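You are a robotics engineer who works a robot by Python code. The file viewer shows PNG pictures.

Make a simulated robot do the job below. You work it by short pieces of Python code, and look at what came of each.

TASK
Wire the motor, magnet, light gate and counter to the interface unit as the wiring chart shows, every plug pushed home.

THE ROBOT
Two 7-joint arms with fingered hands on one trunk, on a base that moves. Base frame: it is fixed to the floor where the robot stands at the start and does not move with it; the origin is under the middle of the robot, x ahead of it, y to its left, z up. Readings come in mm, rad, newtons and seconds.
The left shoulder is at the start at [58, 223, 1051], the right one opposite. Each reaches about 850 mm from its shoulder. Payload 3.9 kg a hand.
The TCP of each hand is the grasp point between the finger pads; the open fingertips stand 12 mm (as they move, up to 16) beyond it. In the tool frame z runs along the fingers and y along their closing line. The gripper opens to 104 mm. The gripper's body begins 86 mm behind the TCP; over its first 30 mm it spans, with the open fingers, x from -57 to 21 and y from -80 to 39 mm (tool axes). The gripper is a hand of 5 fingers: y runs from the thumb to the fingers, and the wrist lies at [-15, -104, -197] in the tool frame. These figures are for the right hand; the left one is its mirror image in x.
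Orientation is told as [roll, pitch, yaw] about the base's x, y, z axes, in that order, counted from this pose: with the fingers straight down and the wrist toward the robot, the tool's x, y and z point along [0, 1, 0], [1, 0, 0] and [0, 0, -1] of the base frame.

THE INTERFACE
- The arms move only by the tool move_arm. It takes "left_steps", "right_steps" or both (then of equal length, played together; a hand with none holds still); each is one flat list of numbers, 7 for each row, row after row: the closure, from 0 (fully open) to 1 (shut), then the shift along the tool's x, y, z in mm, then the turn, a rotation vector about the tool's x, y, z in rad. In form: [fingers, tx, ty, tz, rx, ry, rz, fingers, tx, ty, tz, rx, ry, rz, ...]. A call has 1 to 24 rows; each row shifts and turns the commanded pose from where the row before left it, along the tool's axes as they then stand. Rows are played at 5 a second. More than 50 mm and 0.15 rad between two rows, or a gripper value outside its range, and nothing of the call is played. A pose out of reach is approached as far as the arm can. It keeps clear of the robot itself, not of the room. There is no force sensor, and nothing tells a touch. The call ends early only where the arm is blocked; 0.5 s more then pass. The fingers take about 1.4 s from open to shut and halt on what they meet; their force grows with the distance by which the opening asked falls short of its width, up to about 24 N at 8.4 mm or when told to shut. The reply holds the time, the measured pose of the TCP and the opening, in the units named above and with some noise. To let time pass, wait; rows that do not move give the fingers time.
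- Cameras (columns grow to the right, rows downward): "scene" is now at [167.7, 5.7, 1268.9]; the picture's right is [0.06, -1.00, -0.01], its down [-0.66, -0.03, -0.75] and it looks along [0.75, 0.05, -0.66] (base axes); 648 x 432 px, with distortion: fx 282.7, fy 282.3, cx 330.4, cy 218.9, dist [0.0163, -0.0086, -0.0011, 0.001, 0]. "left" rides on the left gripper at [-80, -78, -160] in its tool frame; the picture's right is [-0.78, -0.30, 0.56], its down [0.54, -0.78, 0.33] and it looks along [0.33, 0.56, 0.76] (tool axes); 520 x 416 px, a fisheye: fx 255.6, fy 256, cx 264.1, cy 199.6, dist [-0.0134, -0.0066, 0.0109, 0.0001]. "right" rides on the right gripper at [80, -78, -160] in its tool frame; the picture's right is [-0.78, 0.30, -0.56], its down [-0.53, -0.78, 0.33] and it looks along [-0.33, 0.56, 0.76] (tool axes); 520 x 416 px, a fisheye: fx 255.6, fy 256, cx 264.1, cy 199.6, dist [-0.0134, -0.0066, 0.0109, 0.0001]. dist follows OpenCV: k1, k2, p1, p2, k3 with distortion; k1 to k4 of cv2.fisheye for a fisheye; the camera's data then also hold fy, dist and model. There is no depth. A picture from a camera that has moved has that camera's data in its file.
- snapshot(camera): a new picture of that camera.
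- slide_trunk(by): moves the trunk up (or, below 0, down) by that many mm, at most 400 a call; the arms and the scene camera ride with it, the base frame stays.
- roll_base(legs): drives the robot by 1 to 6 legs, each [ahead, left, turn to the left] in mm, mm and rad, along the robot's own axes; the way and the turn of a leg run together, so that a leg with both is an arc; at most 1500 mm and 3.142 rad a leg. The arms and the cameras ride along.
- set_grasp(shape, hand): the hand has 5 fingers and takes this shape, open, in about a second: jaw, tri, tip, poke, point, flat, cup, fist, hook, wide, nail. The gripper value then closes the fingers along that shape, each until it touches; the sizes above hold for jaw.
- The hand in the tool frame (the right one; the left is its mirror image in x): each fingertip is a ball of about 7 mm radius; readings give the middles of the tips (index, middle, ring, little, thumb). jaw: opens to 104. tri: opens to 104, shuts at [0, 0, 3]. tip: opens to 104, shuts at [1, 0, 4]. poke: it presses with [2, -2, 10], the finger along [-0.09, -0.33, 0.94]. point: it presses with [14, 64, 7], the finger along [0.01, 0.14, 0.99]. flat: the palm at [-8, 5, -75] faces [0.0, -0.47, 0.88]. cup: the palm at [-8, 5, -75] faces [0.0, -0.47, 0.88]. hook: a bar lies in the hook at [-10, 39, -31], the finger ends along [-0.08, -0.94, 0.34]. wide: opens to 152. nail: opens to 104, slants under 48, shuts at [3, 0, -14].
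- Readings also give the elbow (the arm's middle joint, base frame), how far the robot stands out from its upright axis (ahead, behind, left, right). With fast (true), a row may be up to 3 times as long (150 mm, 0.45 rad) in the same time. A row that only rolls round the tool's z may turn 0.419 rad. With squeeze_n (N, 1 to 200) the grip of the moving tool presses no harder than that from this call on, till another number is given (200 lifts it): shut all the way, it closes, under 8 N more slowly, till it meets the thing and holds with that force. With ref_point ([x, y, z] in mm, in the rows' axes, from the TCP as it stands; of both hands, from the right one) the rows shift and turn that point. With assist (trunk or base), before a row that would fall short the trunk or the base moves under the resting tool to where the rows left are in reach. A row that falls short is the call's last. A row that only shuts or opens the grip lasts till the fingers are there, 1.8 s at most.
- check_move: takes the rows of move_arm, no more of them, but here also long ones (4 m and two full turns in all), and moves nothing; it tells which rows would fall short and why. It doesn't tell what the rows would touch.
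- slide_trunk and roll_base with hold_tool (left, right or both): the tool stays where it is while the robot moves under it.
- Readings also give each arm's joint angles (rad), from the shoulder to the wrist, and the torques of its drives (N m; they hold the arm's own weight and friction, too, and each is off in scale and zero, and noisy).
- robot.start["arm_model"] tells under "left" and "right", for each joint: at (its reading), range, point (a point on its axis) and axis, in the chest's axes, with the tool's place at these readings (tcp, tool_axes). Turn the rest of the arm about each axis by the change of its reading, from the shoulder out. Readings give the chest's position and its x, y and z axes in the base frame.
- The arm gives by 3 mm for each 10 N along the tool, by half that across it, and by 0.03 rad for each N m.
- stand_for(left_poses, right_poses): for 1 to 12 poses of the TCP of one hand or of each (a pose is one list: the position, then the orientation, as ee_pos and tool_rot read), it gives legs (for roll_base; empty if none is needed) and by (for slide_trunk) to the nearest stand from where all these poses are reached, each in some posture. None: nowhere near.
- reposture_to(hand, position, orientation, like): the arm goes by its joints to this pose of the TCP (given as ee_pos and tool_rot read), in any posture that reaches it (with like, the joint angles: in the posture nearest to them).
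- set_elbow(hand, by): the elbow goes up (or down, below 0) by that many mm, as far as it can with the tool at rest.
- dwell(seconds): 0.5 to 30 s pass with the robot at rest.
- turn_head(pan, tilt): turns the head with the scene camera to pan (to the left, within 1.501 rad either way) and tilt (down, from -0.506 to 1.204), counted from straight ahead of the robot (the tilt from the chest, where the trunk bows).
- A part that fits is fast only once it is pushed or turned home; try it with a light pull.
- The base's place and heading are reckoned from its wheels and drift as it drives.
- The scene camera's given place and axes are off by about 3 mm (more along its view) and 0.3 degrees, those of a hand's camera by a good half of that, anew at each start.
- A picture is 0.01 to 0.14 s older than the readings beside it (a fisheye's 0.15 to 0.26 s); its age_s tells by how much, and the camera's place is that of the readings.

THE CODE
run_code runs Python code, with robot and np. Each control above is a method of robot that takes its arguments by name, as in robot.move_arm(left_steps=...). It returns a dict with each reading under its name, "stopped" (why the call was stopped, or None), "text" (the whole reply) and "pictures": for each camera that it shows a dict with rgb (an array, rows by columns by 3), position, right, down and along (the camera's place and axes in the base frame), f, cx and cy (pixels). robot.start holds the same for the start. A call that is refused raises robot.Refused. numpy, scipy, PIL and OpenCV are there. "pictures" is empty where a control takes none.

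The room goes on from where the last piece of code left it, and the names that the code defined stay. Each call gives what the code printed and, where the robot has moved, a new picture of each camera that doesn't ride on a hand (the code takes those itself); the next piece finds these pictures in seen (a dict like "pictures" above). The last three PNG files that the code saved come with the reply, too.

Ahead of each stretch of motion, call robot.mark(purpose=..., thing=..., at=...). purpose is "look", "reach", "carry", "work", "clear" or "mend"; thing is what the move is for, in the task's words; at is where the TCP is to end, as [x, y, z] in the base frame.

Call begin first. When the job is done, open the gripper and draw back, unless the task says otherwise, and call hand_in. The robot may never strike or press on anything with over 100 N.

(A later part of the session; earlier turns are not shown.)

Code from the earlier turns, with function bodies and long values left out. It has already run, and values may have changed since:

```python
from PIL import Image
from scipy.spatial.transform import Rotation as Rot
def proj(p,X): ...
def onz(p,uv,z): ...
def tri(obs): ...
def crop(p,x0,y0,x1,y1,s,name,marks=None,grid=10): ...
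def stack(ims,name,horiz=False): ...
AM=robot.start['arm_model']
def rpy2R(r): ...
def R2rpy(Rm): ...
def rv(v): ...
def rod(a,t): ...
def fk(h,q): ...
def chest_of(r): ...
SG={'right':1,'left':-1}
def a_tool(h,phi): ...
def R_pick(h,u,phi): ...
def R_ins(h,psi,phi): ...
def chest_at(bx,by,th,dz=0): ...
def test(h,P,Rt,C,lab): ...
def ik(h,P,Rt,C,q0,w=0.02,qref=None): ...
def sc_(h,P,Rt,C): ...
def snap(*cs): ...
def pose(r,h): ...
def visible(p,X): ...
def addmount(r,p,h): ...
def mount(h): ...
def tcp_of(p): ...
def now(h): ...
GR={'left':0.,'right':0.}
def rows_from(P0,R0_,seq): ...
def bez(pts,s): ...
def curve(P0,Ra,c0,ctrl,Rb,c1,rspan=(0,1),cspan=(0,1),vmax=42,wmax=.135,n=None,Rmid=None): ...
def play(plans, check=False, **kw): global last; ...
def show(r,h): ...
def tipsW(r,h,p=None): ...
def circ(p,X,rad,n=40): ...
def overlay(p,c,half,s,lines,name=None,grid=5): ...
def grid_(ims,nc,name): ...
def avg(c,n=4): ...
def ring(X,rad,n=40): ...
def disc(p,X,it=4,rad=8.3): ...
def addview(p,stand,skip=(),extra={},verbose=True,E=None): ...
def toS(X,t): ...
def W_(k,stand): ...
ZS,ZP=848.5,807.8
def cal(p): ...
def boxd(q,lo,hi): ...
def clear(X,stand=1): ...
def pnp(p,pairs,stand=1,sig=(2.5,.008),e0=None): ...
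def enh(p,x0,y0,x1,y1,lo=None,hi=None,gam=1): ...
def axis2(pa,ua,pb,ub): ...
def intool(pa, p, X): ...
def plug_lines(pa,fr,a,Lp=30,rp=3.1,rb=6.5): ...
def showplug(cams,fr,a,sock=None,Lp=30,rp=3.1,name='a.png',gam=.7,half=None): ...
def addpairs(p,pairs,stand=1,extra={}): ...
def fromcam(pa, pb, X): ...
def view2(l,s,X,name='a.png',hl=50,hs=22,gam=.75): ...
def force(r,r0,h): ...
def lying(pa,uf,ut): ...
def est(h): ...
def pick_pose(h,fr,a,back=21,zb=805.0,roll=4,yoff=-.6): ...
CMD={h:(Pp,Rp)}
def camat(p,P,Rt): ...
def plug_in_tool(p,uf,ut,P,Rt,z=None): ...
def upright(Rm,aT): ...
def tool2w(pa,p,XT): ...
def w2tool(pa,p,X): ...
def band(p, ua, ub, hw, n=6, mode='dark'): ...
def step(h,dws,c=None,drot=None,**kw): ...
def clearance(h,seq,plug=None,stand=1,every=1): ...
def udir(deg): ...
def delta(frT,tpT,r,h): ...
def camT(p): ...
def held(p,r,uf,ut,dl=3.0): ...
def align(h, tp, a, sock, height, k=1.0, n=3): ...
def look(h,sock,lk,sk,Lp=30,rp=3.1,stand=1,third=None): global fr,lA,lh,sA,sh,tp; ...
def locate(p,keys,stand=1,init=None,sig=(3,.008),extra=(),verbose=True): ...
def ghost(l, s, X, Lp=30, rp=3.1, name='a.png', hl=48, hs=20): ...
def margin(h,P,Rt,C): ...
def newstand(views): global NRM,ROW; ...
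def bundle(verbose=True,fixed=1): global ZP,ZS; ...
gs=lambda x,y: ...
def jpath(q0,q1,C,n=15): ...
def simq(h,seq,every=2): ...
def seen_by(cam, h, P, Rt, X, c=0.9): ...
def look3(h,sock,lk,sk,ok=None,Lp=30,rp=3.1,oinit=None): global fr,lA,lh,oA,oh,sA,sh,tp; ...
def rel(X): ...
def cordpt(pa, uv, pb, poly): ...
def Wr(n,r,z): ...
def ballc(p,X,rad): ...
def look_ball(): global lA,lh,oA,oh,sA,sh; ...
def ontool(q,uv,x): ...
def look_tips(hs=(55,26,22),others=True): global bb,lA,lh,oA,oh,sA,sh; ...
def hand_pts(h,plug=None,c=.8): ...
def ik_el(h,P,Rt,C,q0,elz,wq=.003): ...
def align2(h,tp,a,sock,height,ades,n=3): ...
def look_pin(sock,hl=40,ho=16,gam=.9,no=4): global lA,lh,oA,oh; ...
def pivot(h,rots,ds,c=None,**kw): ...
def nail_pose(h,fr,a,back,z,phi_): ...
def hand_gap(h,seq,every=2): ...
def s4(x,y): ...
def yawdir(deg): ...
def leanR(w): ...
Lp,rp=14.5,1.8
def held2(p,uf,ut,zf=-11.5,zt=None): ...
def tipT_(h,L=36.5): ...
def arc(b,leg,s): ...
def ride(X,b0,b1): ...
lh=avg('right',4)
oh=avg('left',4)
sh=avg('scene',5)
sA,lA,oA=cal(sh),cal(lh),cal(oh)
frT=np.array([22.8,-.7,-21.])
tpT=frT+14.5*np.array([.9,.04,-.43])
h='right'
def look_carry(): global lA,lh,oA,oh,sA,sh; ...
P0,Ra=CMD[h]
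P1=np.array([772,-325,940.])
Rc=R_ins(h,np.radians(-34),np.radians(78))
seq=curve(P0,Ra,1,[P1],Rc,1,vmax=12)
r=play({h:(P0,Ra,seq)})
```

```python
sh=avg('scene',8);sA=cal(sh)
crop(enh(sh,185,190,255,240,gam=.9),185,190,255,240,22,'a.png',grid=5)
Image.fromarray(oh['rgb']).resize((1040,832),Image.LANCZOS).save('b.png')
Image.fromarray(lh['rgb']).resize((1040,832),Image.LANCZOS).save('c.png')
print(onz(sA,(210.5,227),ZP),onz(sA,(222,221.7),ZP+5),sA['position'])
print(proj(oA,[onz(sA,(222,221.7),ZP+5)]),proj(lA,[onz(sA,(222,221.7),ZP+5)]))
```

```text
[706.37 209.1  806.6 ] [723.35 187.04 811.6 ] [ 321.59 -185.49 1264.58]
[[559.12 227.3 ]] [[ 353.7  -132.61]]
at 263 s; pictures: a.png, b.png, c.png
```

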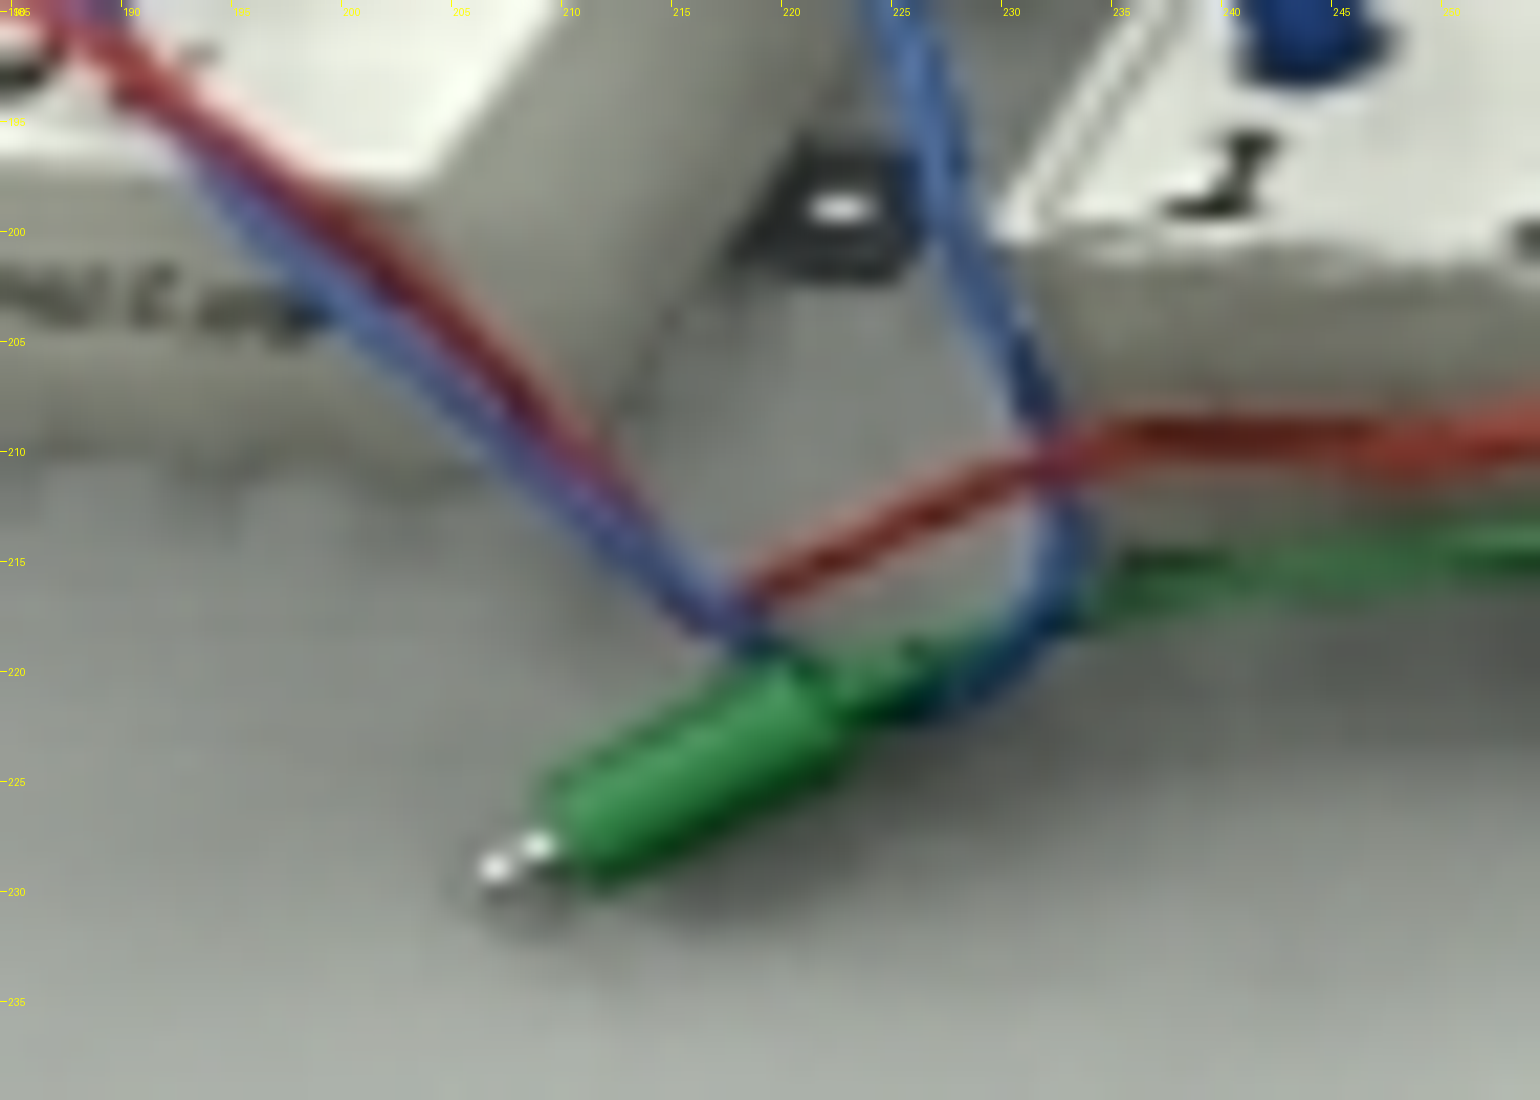

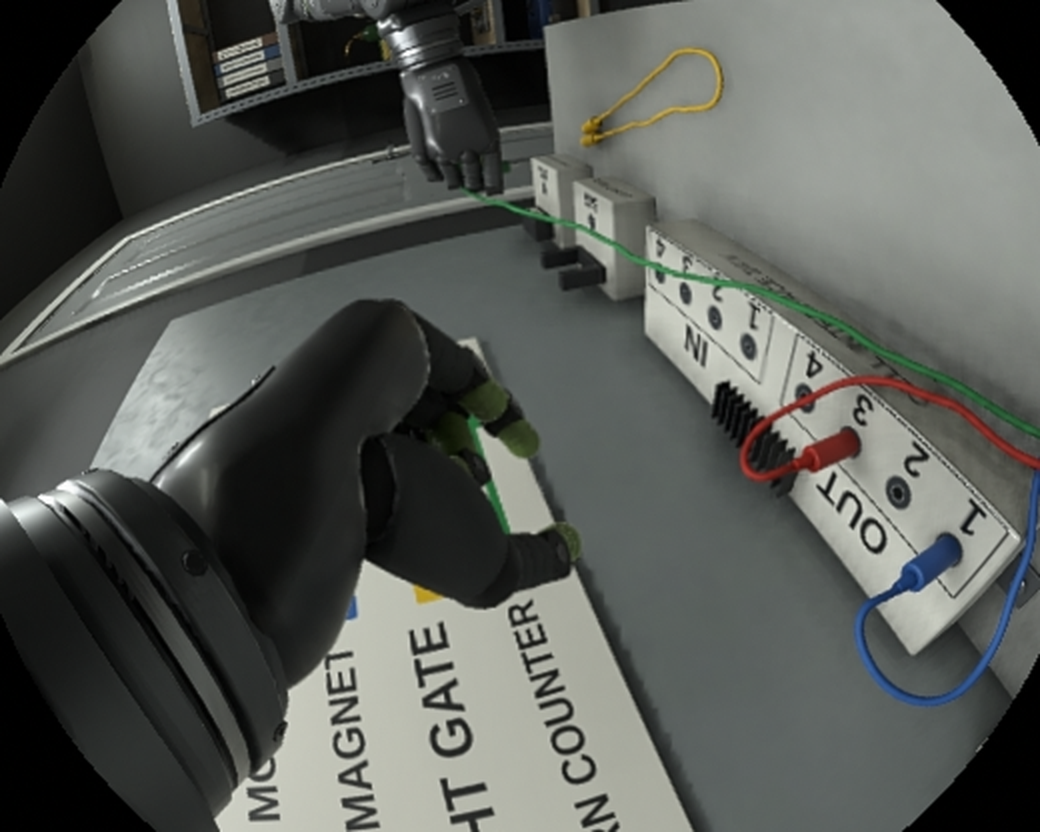

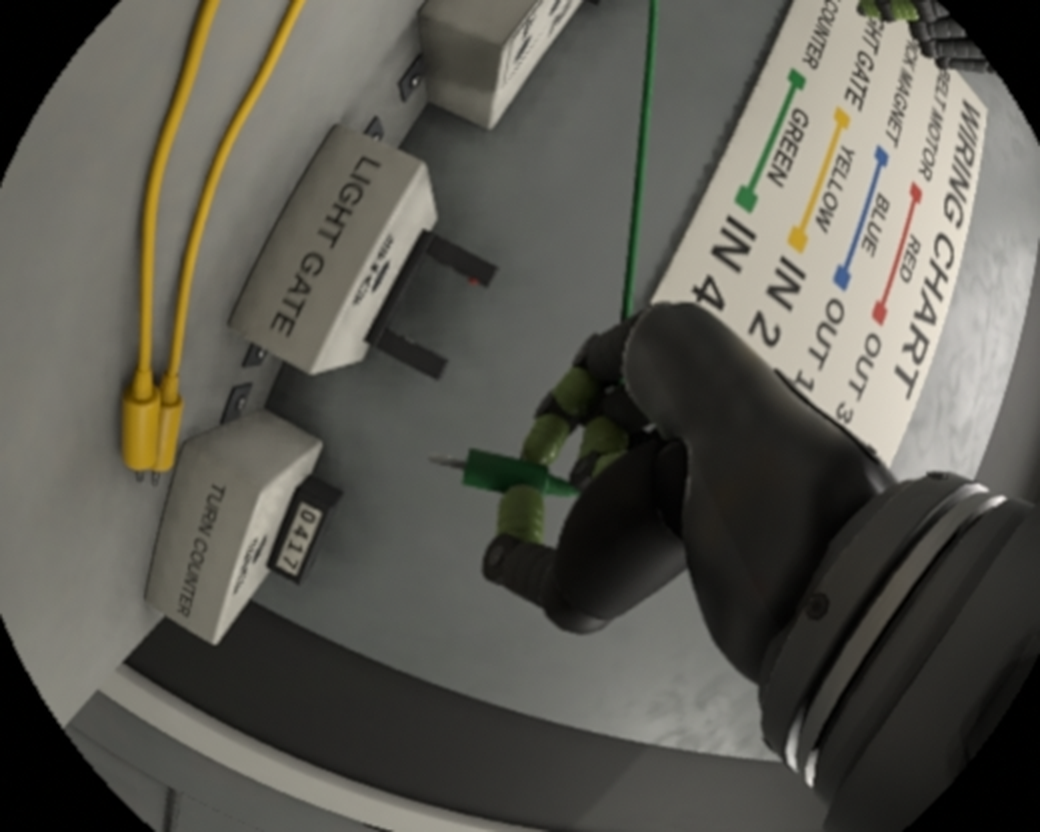

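```python
CMD['left']=est('left');Pl,Rl=CMD['left']
u=np.array([.45,-.89,0]);Rp=R_pick('left',u,np.radians(85));Ph=np.array([690,212,895.])
print(np.linalg.norm(Rot.from_matrix(Rl.T@Rp).as_rotvec()))
seqL=curve(Pl,Rl,.7,[np.array([715,120,1010.]),np.array([685,212,970.]),Ph],Rp,.74,rspan=(0,.85))
print(len(seqL),play({'left':(Pl,Rl,seqL)},check=True));simq('left',seqL,2);clearance('left',seqL,None,every=2)
print(AM['left']['range'])
```

```text
2.40603532658579
21 every row is in reach
left fingertips at the last pose, as now bent (base frame): [[710.0, 221.0, 892.0], [681.0, 221.0, 942.0], [670.0, 235.0, 948.0], [664.0, 245.0, 954.0], [669.0, 201.0, 893.0]]
0 [ 1.28  0.96 -0.63  1.55  1.82 -1.15 -1.67] 0.0 [394. 279. 983.]
2 [ 1.23  1.06 -0.62  1.69  1.73 -1.01 -1.35] 0.0 [365. 299. 986.]
4 [ 1.19  1.16 -0.63  1.8   1.6  -0.91 -0.99] 0.0 [339. 313. 994.]
6 [ 1.16  1.23 -0.63  1.89  1.44 -0.88 -0.62] 0.0 [ 319.  322. 1002.]
8 [ 1.15  1.27 -0.63  1.94  1.28 -0.92 -0.26] 0.0 [ 308.  327. 1007.]
10 [ 1.14  1.28 -0.63  1.97  1.15 -1.02  0.05] 0.0 [ 304.  329. 1009.]
12 [ 1.15  1.28 -0.63  1.97  1.06 -1.15  0.31] 0.0 [ 306.  328. 1009.]
14 [ 1.16  1.25 -0.63  1.95  1.01 -1.29  0.53] 0.0 [ 313.  325. 1005.]
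16 [ 1.17  1.21 -0.65  1.91  0.98 -1.43  0.73] 0.0 [ 324.  320. 1001.]
18 [ 1.19  1.17 -0.66  1.84  0.97 -1.56  0.91] 0.0 [336. 314. 995.]
20 [ 1.11  1.19 -0.67  1.84  0.95 -1.48  0.95] 0.0 [325. 318. 989.]
0 [ 772.   65. 1010.] 0.7 [(94.8, 'ipT', 'wall'), (102.1, 'tipT', 'wall'), (104.7, 'dipL', 'wall')]
2 [ 757.   82. 1008.] 0.7 [(113.8, 'pipL', 'wall'), (115.1, 'dipL', 'wall'), (116.4, 'ipT', 'plugo1')]
4 [ 743.  100. 1005.] 0.71 [(117.2, 'pipL', 'wall'), (120.4, 'ipT', 'plugo1'), (120.9, 'pipR', 'wall')]
6 [ 730.  118. 1000.] 0.71 [(120.6, 'pipL', 'wall'), (123.1, 'pipR', 'wall'), (127.3, 'ipT', 'plugo1')]
8 [720. 137. 992.] 0.72 [(124.6, 'pipL', 'wall'), (125.2, 'pipR', 'wall'), (128.4, 'tipI', 'plugo1')]
10 [710. 154. 983.] 0.72 [(120.7, 'tipI', 'plugo1'), (122.9, 'dipI', 'plugo1'), (127.8, 'pipR', 'wall')]
12 [703. 170. 972.] 0.72 [(112.6, 'dipI', 'plugo1'), (113.1, 'tipI', 'plugo1'), (124.1, 'pipM', 'plugo1')]
14 [697. 185. 959.] 0.73 [(102.8, 'dipI', 'plugo1'), (106.0, 'tipI', 'plugo1'), (115.1, 'pipI', 'plugo1')]
16 [693. 197. 945.] 0.73 [(96.8, 'dipI', 'plugo1'), (101.3, 'tipI', 'plugo1'), (105.5, 'pipI', 'plugo1')]
18 [690. 206. 928.] 0.73 [(95.0, 'dipI', 'plugo1'), (96.3, 'pipM', 'plugmagnet'), (97.3, 'pipI', 'plugmagnet')]
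20 [690. 212. 895.] 0.74 [(68.8, 'dipI', 'magnet'), (73.3, 'pipI', 'plugmagnet'), (74.8, 'tipI', 'magnet')]
[[-1.15  2.97]
 [-0.4   2.57]
 [-2.57  2.57]
 [ 0.03  2.51]
 [-2.86  2.86]
 [-2.01  2.01]
 [-3.    3.  ]]
at 263 s; pictures: scene
```

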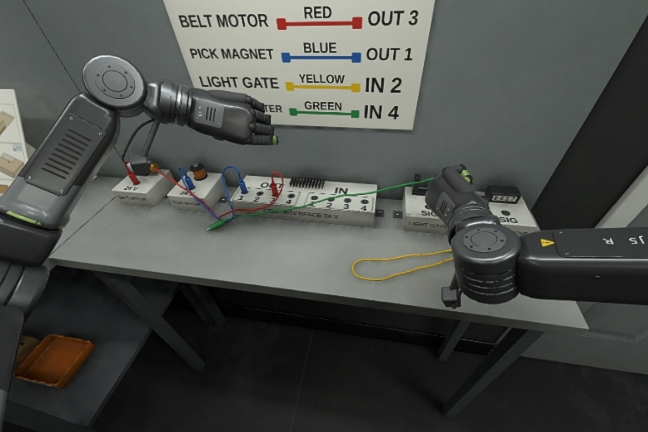

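```python
robot.mark(purpose='mend',thing='far green plug snagged on the blue cord',at=[700,215,795])
r=robot.set_grasp(shape='nail',hand='left');last=r;GR['left']=0
seqL=curve(Pl,Rl,0,[np.array([715,120,1010.]),np.array([685,212,970.]),Ph],Rp,.74,rspan=(0,.85),cspan=(0,.7))
P0,Ra=CMD['right'];seqR=curve(P0,Ra,1,[np.array([765,-255,935.])],Ra,1,vmax=12)
r=play({'left':(Pl,Rl,seqL),'right':(P0,Ra,seqR)});CMD['left']=seqL[-1][:2];CMD['right']=seqR[-1][:2];show(r,'left');show(r,'right')
gR=dict(frT=frT,tpT=tpT)
snap('left');ll,rr,sh=avg('left',3),avg('right',2),avg('scene',4)
Image.fromarray(ll['rgb']).resize((1560,1248),Image.LANCZOS).save('a.png')
stack([crop(sh,160,160,290,260,7,None),crop(rr,200,180,300,280,7,None)],'b.png',True)
```

```text
t 269.5 left pos [690.5, 211.6, 895.7] rot [-0.09, 0.001, 0.464] w 28.0 tips [-2.0, 21.5, -14.1] [-2.4, -22.4, -15.5] 
 q [1.134, 1.203, -0.693, 1.848, 0.963, -1.477, 0.955] tau [10.07, 6.73, 4.14, 0.35, -0.57, 0.43, -0.23] el [324.6, 319.6, 992.9] chest [174.3, -206.2, 1059.7]
t 269.5 right pos [765.3, -253.4, 935.3] rot [-1.368, 0.001, 0.976] w 6.9 tips [4.2, 10.0, -12.8] [2.2, -14.0, -15.3] 
 q [1.904, 0.337, -1.957, 1.934, 0.164, -1.452, 0.476] tau [15.72, -0.09, 6.08, -0.95, -1.11, -0.59, 0.17] el [525.4, -518.9, 1095.1] chest [174.3, -206.2, 1059.7]
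at 270 s; pictures: scene, a.png, b.png
```

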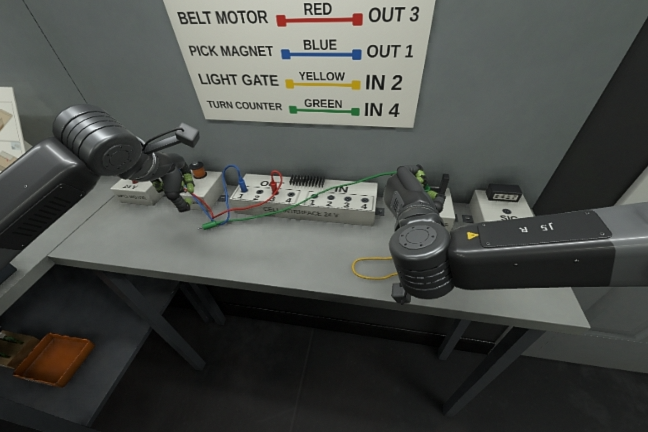

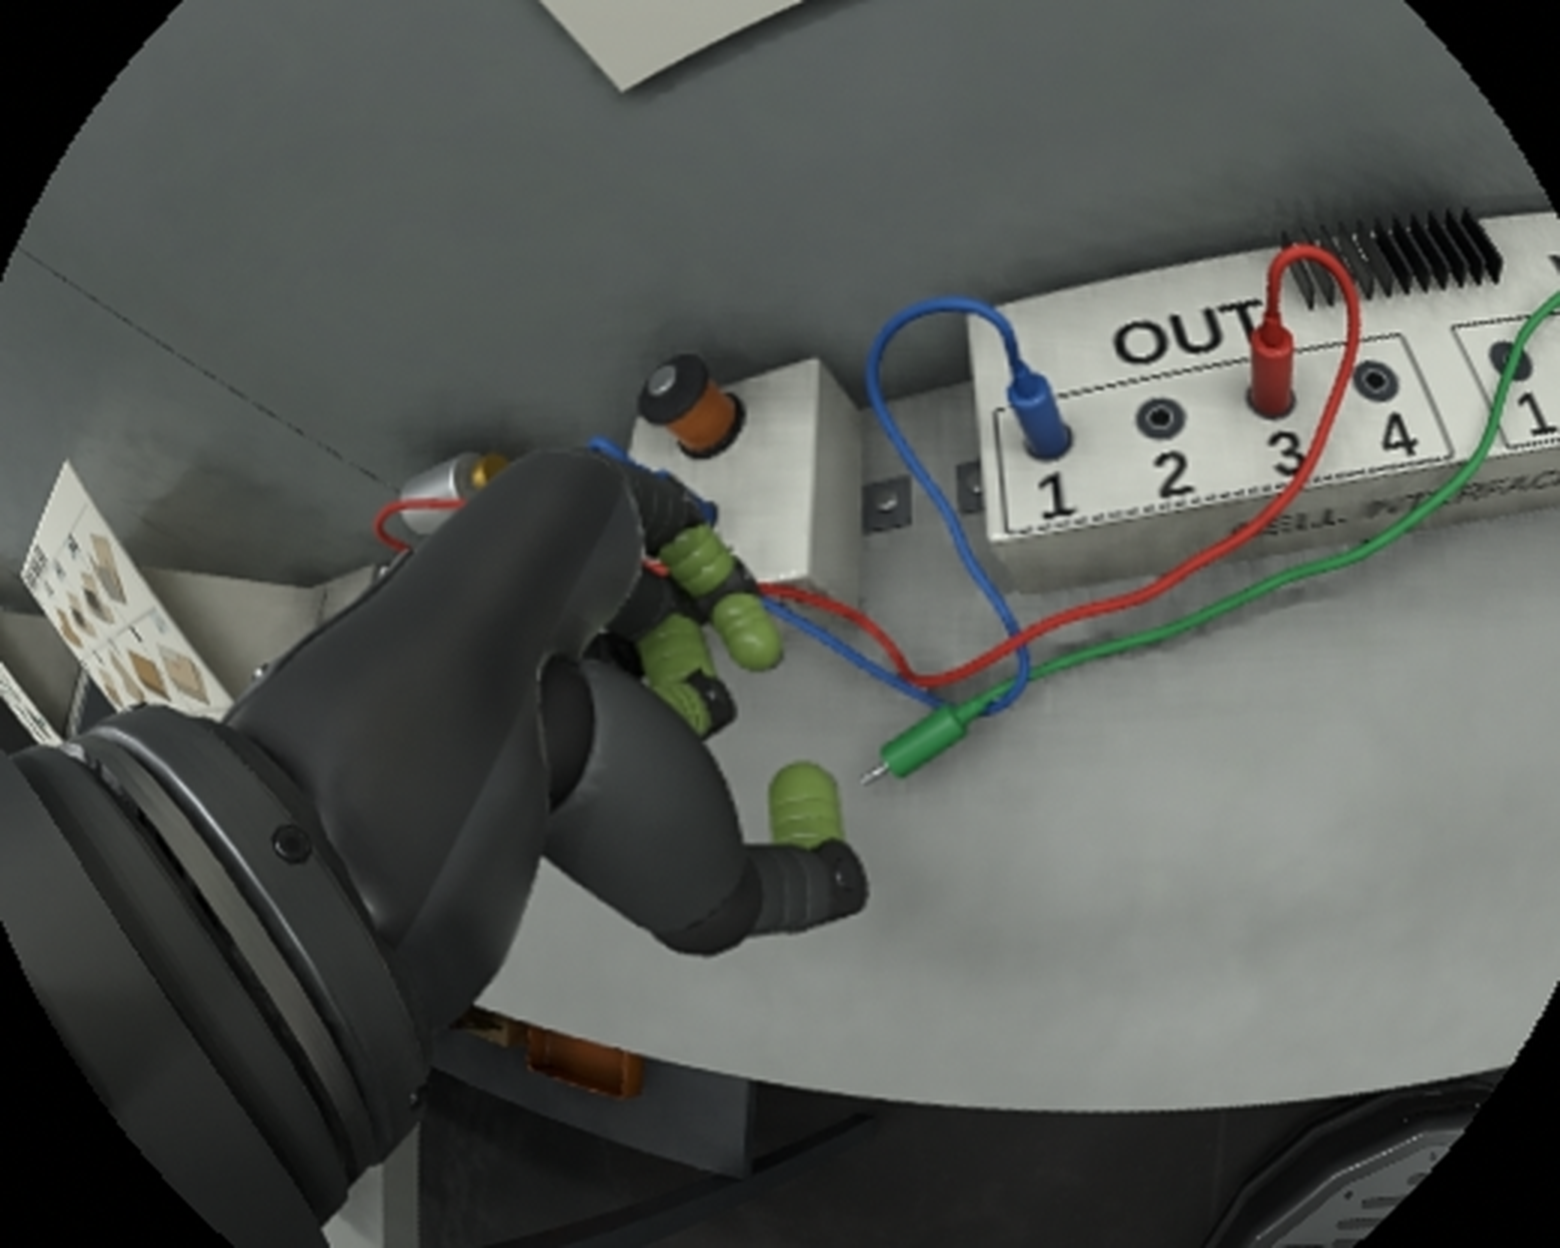

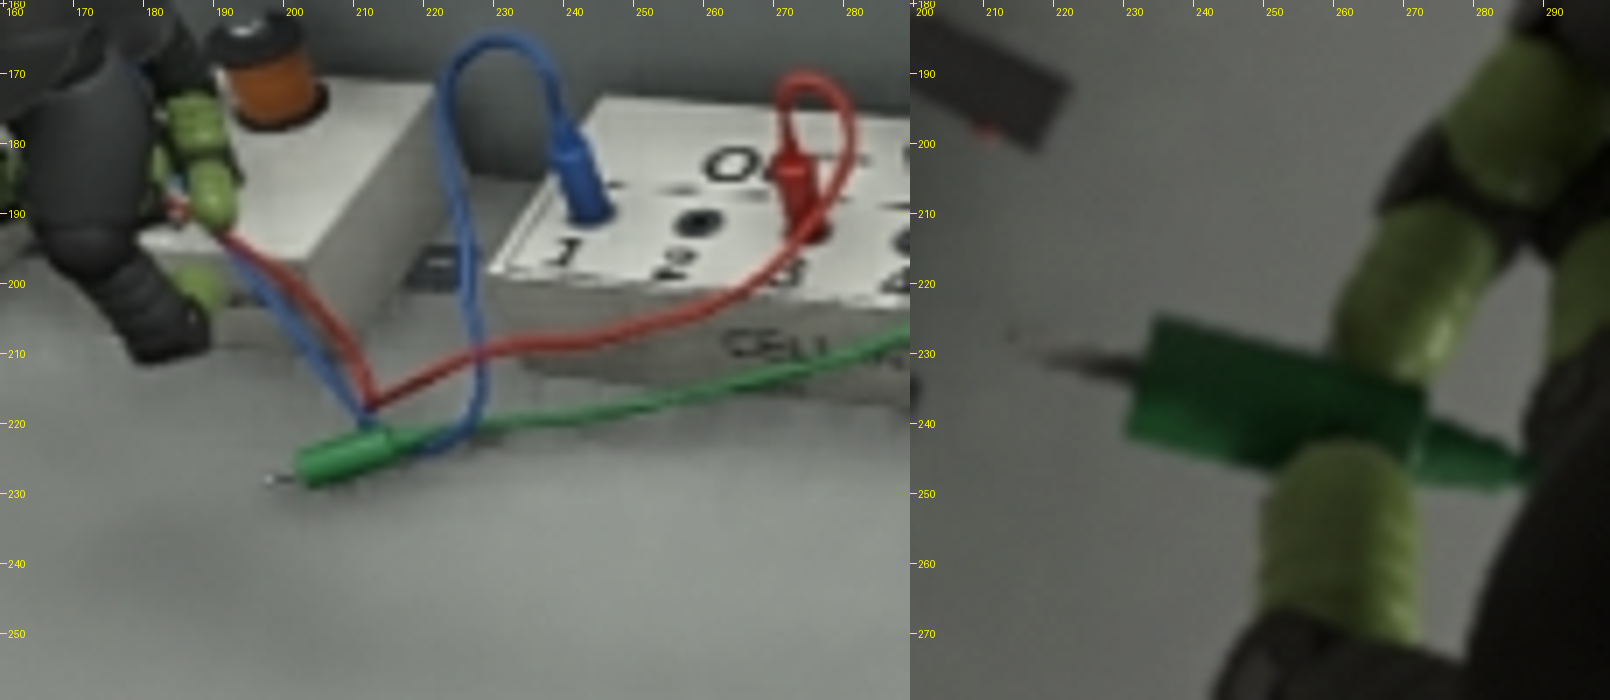

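```python
LA,_=locate(ll,['o2','o4'],sig=(1.5,.004));sA,_=locate(sh,['o2','o4','i4','counter'],sig=(1.5,.003))
crop(enh(ll,270,195,360,275,gam=.9),270,195,360,275,18,'a.png',grid=5)
crop(enh(sh,190,205,240,240,gam=.9),190,205,240,240,26,'b.png',grid=5)
```

```text
left d [-0.98  0.99  0.09 -0.82 -1.44  1.49] {'o2': [-0.0, -0.0], 'o4': [0.0, 0.0]}
scene d [ 0.1   0.03 -0.02 -0.07  0.05 -0.01] {'o2': [-0.0, -0.0], 'o4': [0.1, -0.0], 'i4': [-0.0, 0.1], 'counter': [0.0, -0.0]}
at 270 s; pictures: a.png, b.png
```

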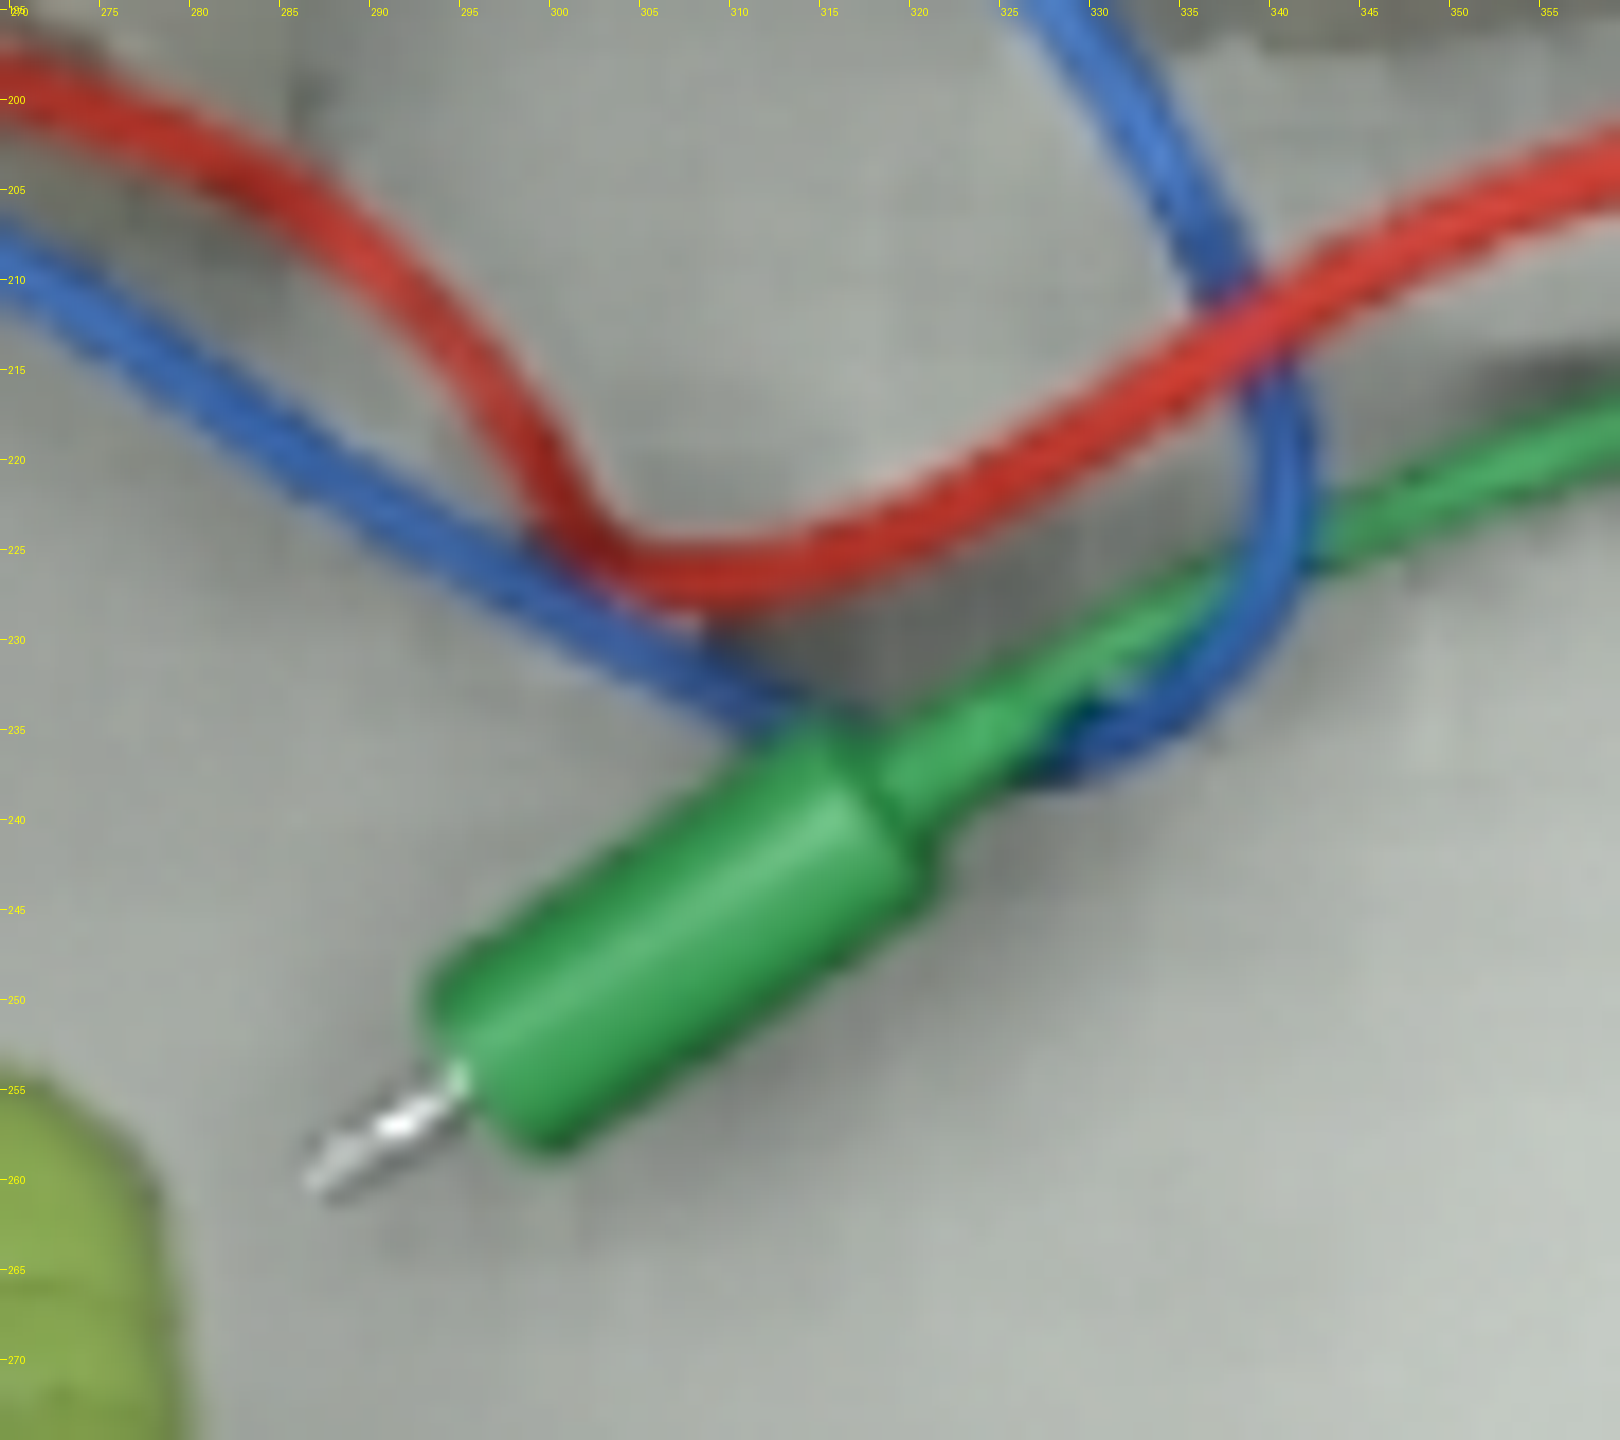

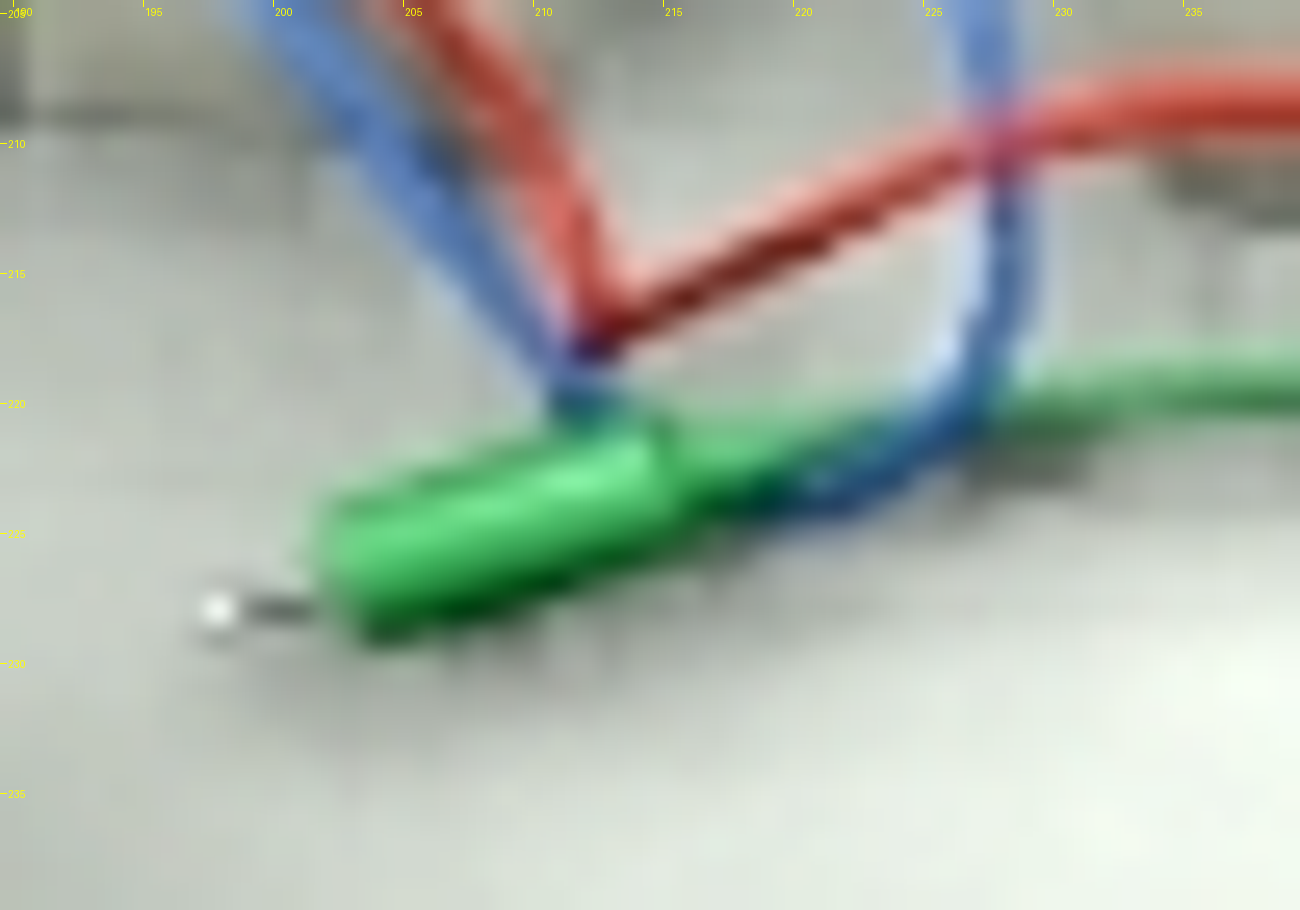

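```python
gf,e=tri([(LA,(297,253.5)),(sA,(203,226.3))]);print('front',gf,e)
gr,e=tri([(LA,(317.5,239.5)),(sA,(214.8,223))]);print('rear',gr,e,np.linalg.norm(gf-gr))
gt,e=tri([(LA,(287,260)),(sA,(197.3,228))]);print('tip',gt,e)
print(lying(LA,(297,253.5),(287,260)),onz(LA,(317.5,239.5),ZP))
blueS=[(192,193),(197,199),(200.5,206),(204.5,211),(208.5,216),(211.5,220),(215,223),(220,224),(224,223),(227,220.5),(228.2,215),(227.8,210),(227,204),(225.5,195),(223.5,183)]
for uv in [(255,200),(270,209),(282,217),(295,225),(305,231),(312,234.5),(328,237),(335,234),(339.5,228),(341,220),(337,209),(328,195),(318,172)]:
    X,d=cordpt(LA,uv,sA,blueS);print('blue',uv,X.round(1),round(d,1))
redS=[(192,193),(200,198),(206,205),(210,211),(212.5,217.5),(220,214),(228,210),(235,208.7),(250,207)]
for uv in [(255,196),(270,199.5),(285,206),(295,215),(302,225),(310,226.5),(325,221),(339,213),(360,203.5)]:
    X,d=cordpt(LA,uv,sA,redS);print('red',uv,X.round(1),round(d,1))
grS=[(215,223),(222,221.8),(228,220.5),(235,219.8),(245,218.7),(260,215.5),(275,212),(290,207)]
for uv in [(326,233.5),(335,228.5),(345,224),(360,218.5),(390,210),(420,198)]:
    X,d=cordpt(LA,uv,sA,grS);print('green',uv,X.round(1),round(d,1))
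```

```text
front [700.42 223.83 807.19] [array([ 0.2, -0.1]), array([-0.1,  0. ])]
rear [714.86 201.07 808.14] [array([ 0., -0.]), array([0., 0.])] 26.976481847637174
tip [693.55 235.22 806.25] [array([ 0.5, -0.3]), array([-0.3,  0. ])]
(array([700.41, 224.28, 806.6 ]), array([-0.54,  0.84,  0.  ]), np.float64(13.43413705873262)) [715.27 201.59 806.6 ]
blue (255, 200) [746.2 253.9 856.7] 0.0
blue (270, 209) [745.9 250.4 830. ] 0.0
blue (282, 217) [738.7 239.2 821.1] 0.0
blue (295, 225) [731.3 226.5 812.7] 0.0
blue (305, 231) [726.5 217.8 803.5] 0.0
blue (312, 234.5) [722.4 209.7 802.3] 0.0
blue (328, 237) [718.3 190.8 803.6] 0.0
blue (335, 234) [720.6 182.5 805.6] 0.1
blue (339.5, 228) [725.9 177.  808.5] 0.1
blue (341, 220) [731.4 173.3 817.9] 0.0
blue (337, 209) [741.2 176.  824.3] 0.0
blue (328, 195) [756.7 185.1 826.5] 0.0
blue (318, 172) [767.6 186.2 857.1] 0.1
red (255, 196) [752.  256.2 854.2] 0.1
red (270, 199.5) [752.6 245.6 840.3] 0.0
red (285, 206) [754.5 240.  814.2] 0.0
red (295, 215) [740.6 224.5 819.1] 0.0
red (302, 225) [720.2 205.3 844.3] 0.0
red (310, 226.5) [727.7 207.9 815. ] 0.0
red (325, 221) [728.4 187.6 827.4] 0.1
red (339, 213) [732.2 171.  836.3] 0.1
red (360, 203.5) [737.6 149.5 841.6] 0.0
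green (326, 233.5) [721.6 192.5 805.9] 0.0
green (335, 228.5) [726.4 182.5 806.2] 0.0
green (345, 224) [730.2 171.3 807.4] 0.1
green (360, 218.5) [734.4 154.8 808.8] 0.1
green (390, 210) [737.5 122.4 817.3] 0.1
green (420, 198) [742.8  91.3 826.8] 0.1
at 270 s; pictures: none, as the robot has not moved
```

```python
h='left';Pl,Rl=CMD['left'];u=np.array([.54,-.84,0]);u/=np.linalg.norm(u)
G=np.array([700.4,224.0,807])+10*u
Pp,Rp=nail_pose('left',G,u,0,807.2,np.radians(85))
off=Pl-tool2w(LA,ll,np.zeros(3));print('off',off,Pp)
Pp=Pp+off
seq=curve(Pl,Rl,.74,[Pp+[0,0,50],Pp+[0,0,17]],Rp,.785,vmax=30)[:-1]+[(Pp+[0,0,d],Rp,.785) for d in (17,9,3,0)]
print(play({'left':(Pl,Rl,seq)},check=True));clearance('left',seq[-2:])
r=play({'left':(Pl,Rl,seq)});CMD['left']=seq[-1][:2];show(r,'left')
snap('left');ll,sh=avg('left',3),avg('scene',3)
stack([crop(ll,210,170,340,290,7,None),crop(sh,170,185,250,250,12,None)],'a.png',True)
```

```text
off [-0.41  0.11 -1.14] [705.35 216.85 792.33]
every row is in reach
left fingertips at the last pose, as now bent (base frame): [[723.0, 227.0, 806.0], [694.0, 226.0, 838.0], [683.0, 238.0, 844.0], [675.0, 246.0, 850.0], [687.0, 204.0, 807.0]]
0 [705. 217. 794.] 0.79 [(-1.6, 'ipT', 'table'), (-0.1, 'tipI', 'table'), (0.6, 'tipT', 'table')]
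1 [705. 217. 791.] 0.79 [(-4.6, 'ipT', 'table'), (-3.1, 'tipI', 'table'), (-2.4, 'tipT', 'table')]
t 271.4 left pos [705.8, 216.2, 793.3] rot [-0.089, -0.001, 0.571] w 23.7 tips [-1.6, 18.1, -13.8] [-2.5, -18.8, -14.8] 
 q [0.958, 1.145, -0.784, 1.775, 0.757, -1.3, 1.131] tau [8.85, 7.74, 3.59, 1.2, -0.38, 0.33, -0.16] el [325.3, 310.4, 962.7] chest [173.2, -205.7, 1061.2]
at 271 s; pictures: scene, a.png
```

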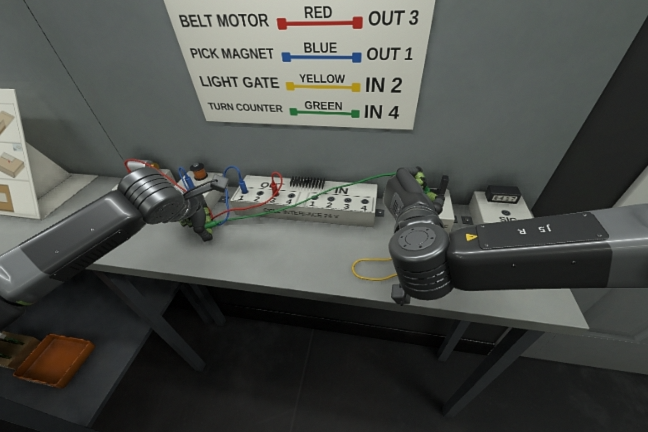

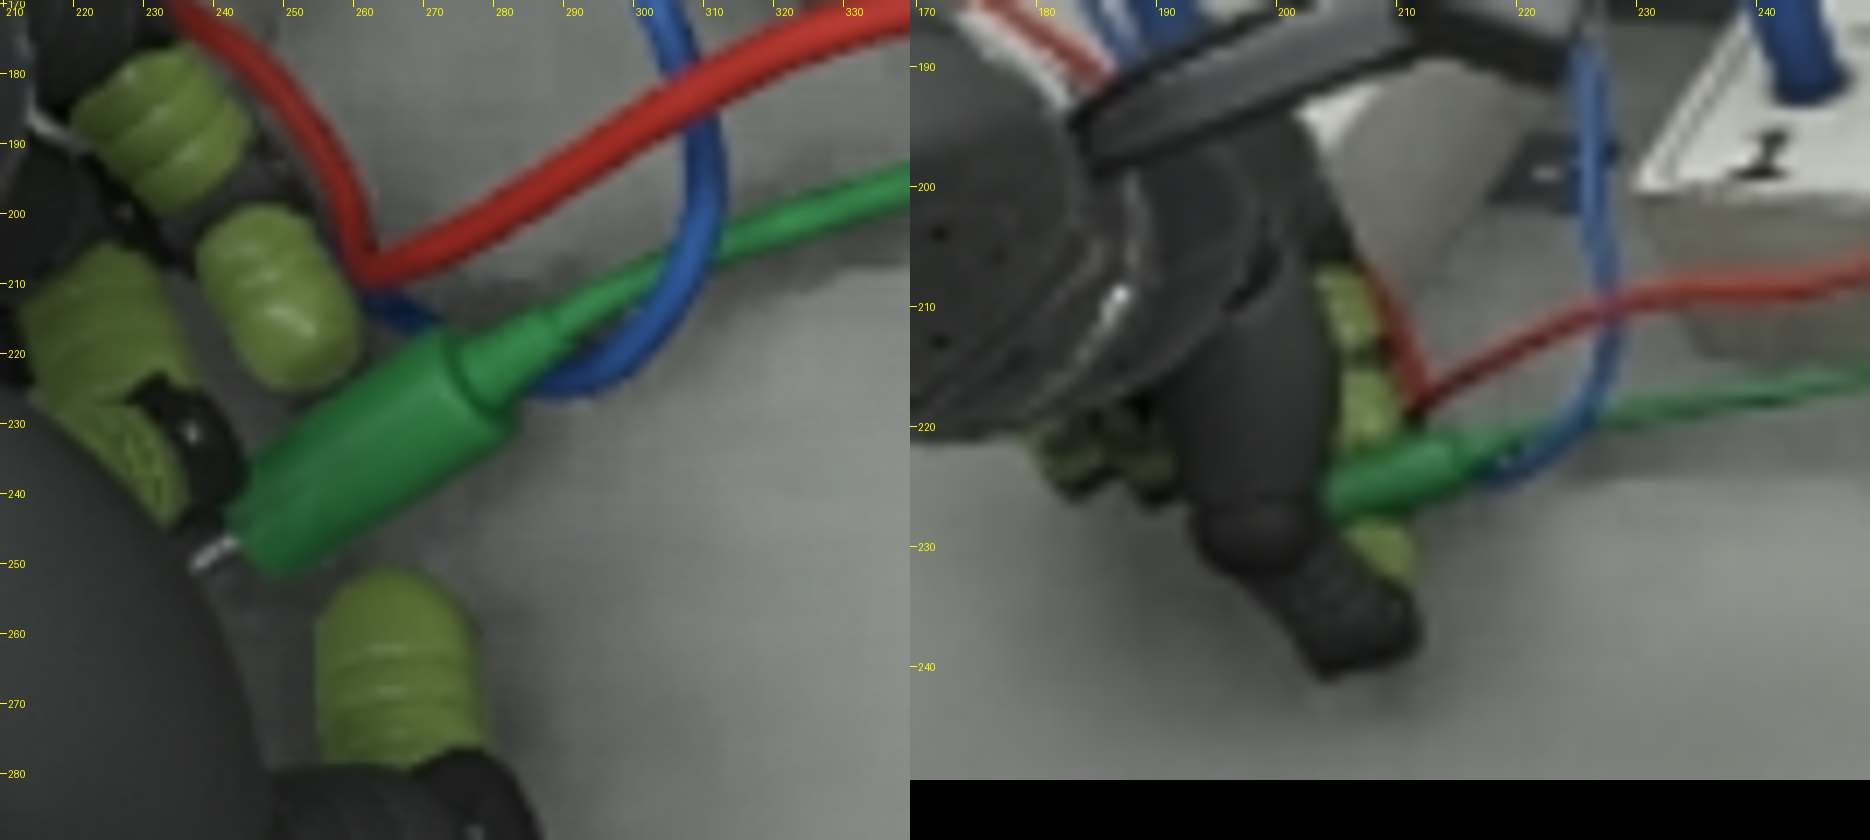

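```python
r_free=last
r=step('left',[[0,0,0]]*3+[[0,0,6],[0,0,7],[0,0,8]],c=1.0,squeeze_n=6)
snap('left');ll,sh=avg('left',3),avg('scene',3)
stack([crop(ll,210,170,340,290,7,None),crop(sh,170,185,250,250,12,None)],'a.png',True);print(last['right_grip_width'])
```

```text
moved [-0.8  0.1 20.2] asked [ 0.  0. 21.] lag [ 0.06 -0.66  1.31] F [-0.14  0.22  2.41]
t 274.0 left pos [705.0, 216.3, 813.5] rot [-0.088, 0.004, 0.571] w 8.4 tips [-2.9, 11.4, -13.0] [-2.4, -13.4, -14.9] 
 q [0.991, 1.15, -0.766, 1.787, 0.787, -1.349, 1.11] tau [10.52, 7.8, 4.33, 1.39, -0.6, 0.44, -0.13] el [324.8, 308.5, 969.8] chest [173.5, -205.7, 1061.1]
6.9
at 274 s; pictures: scene, a.png
```

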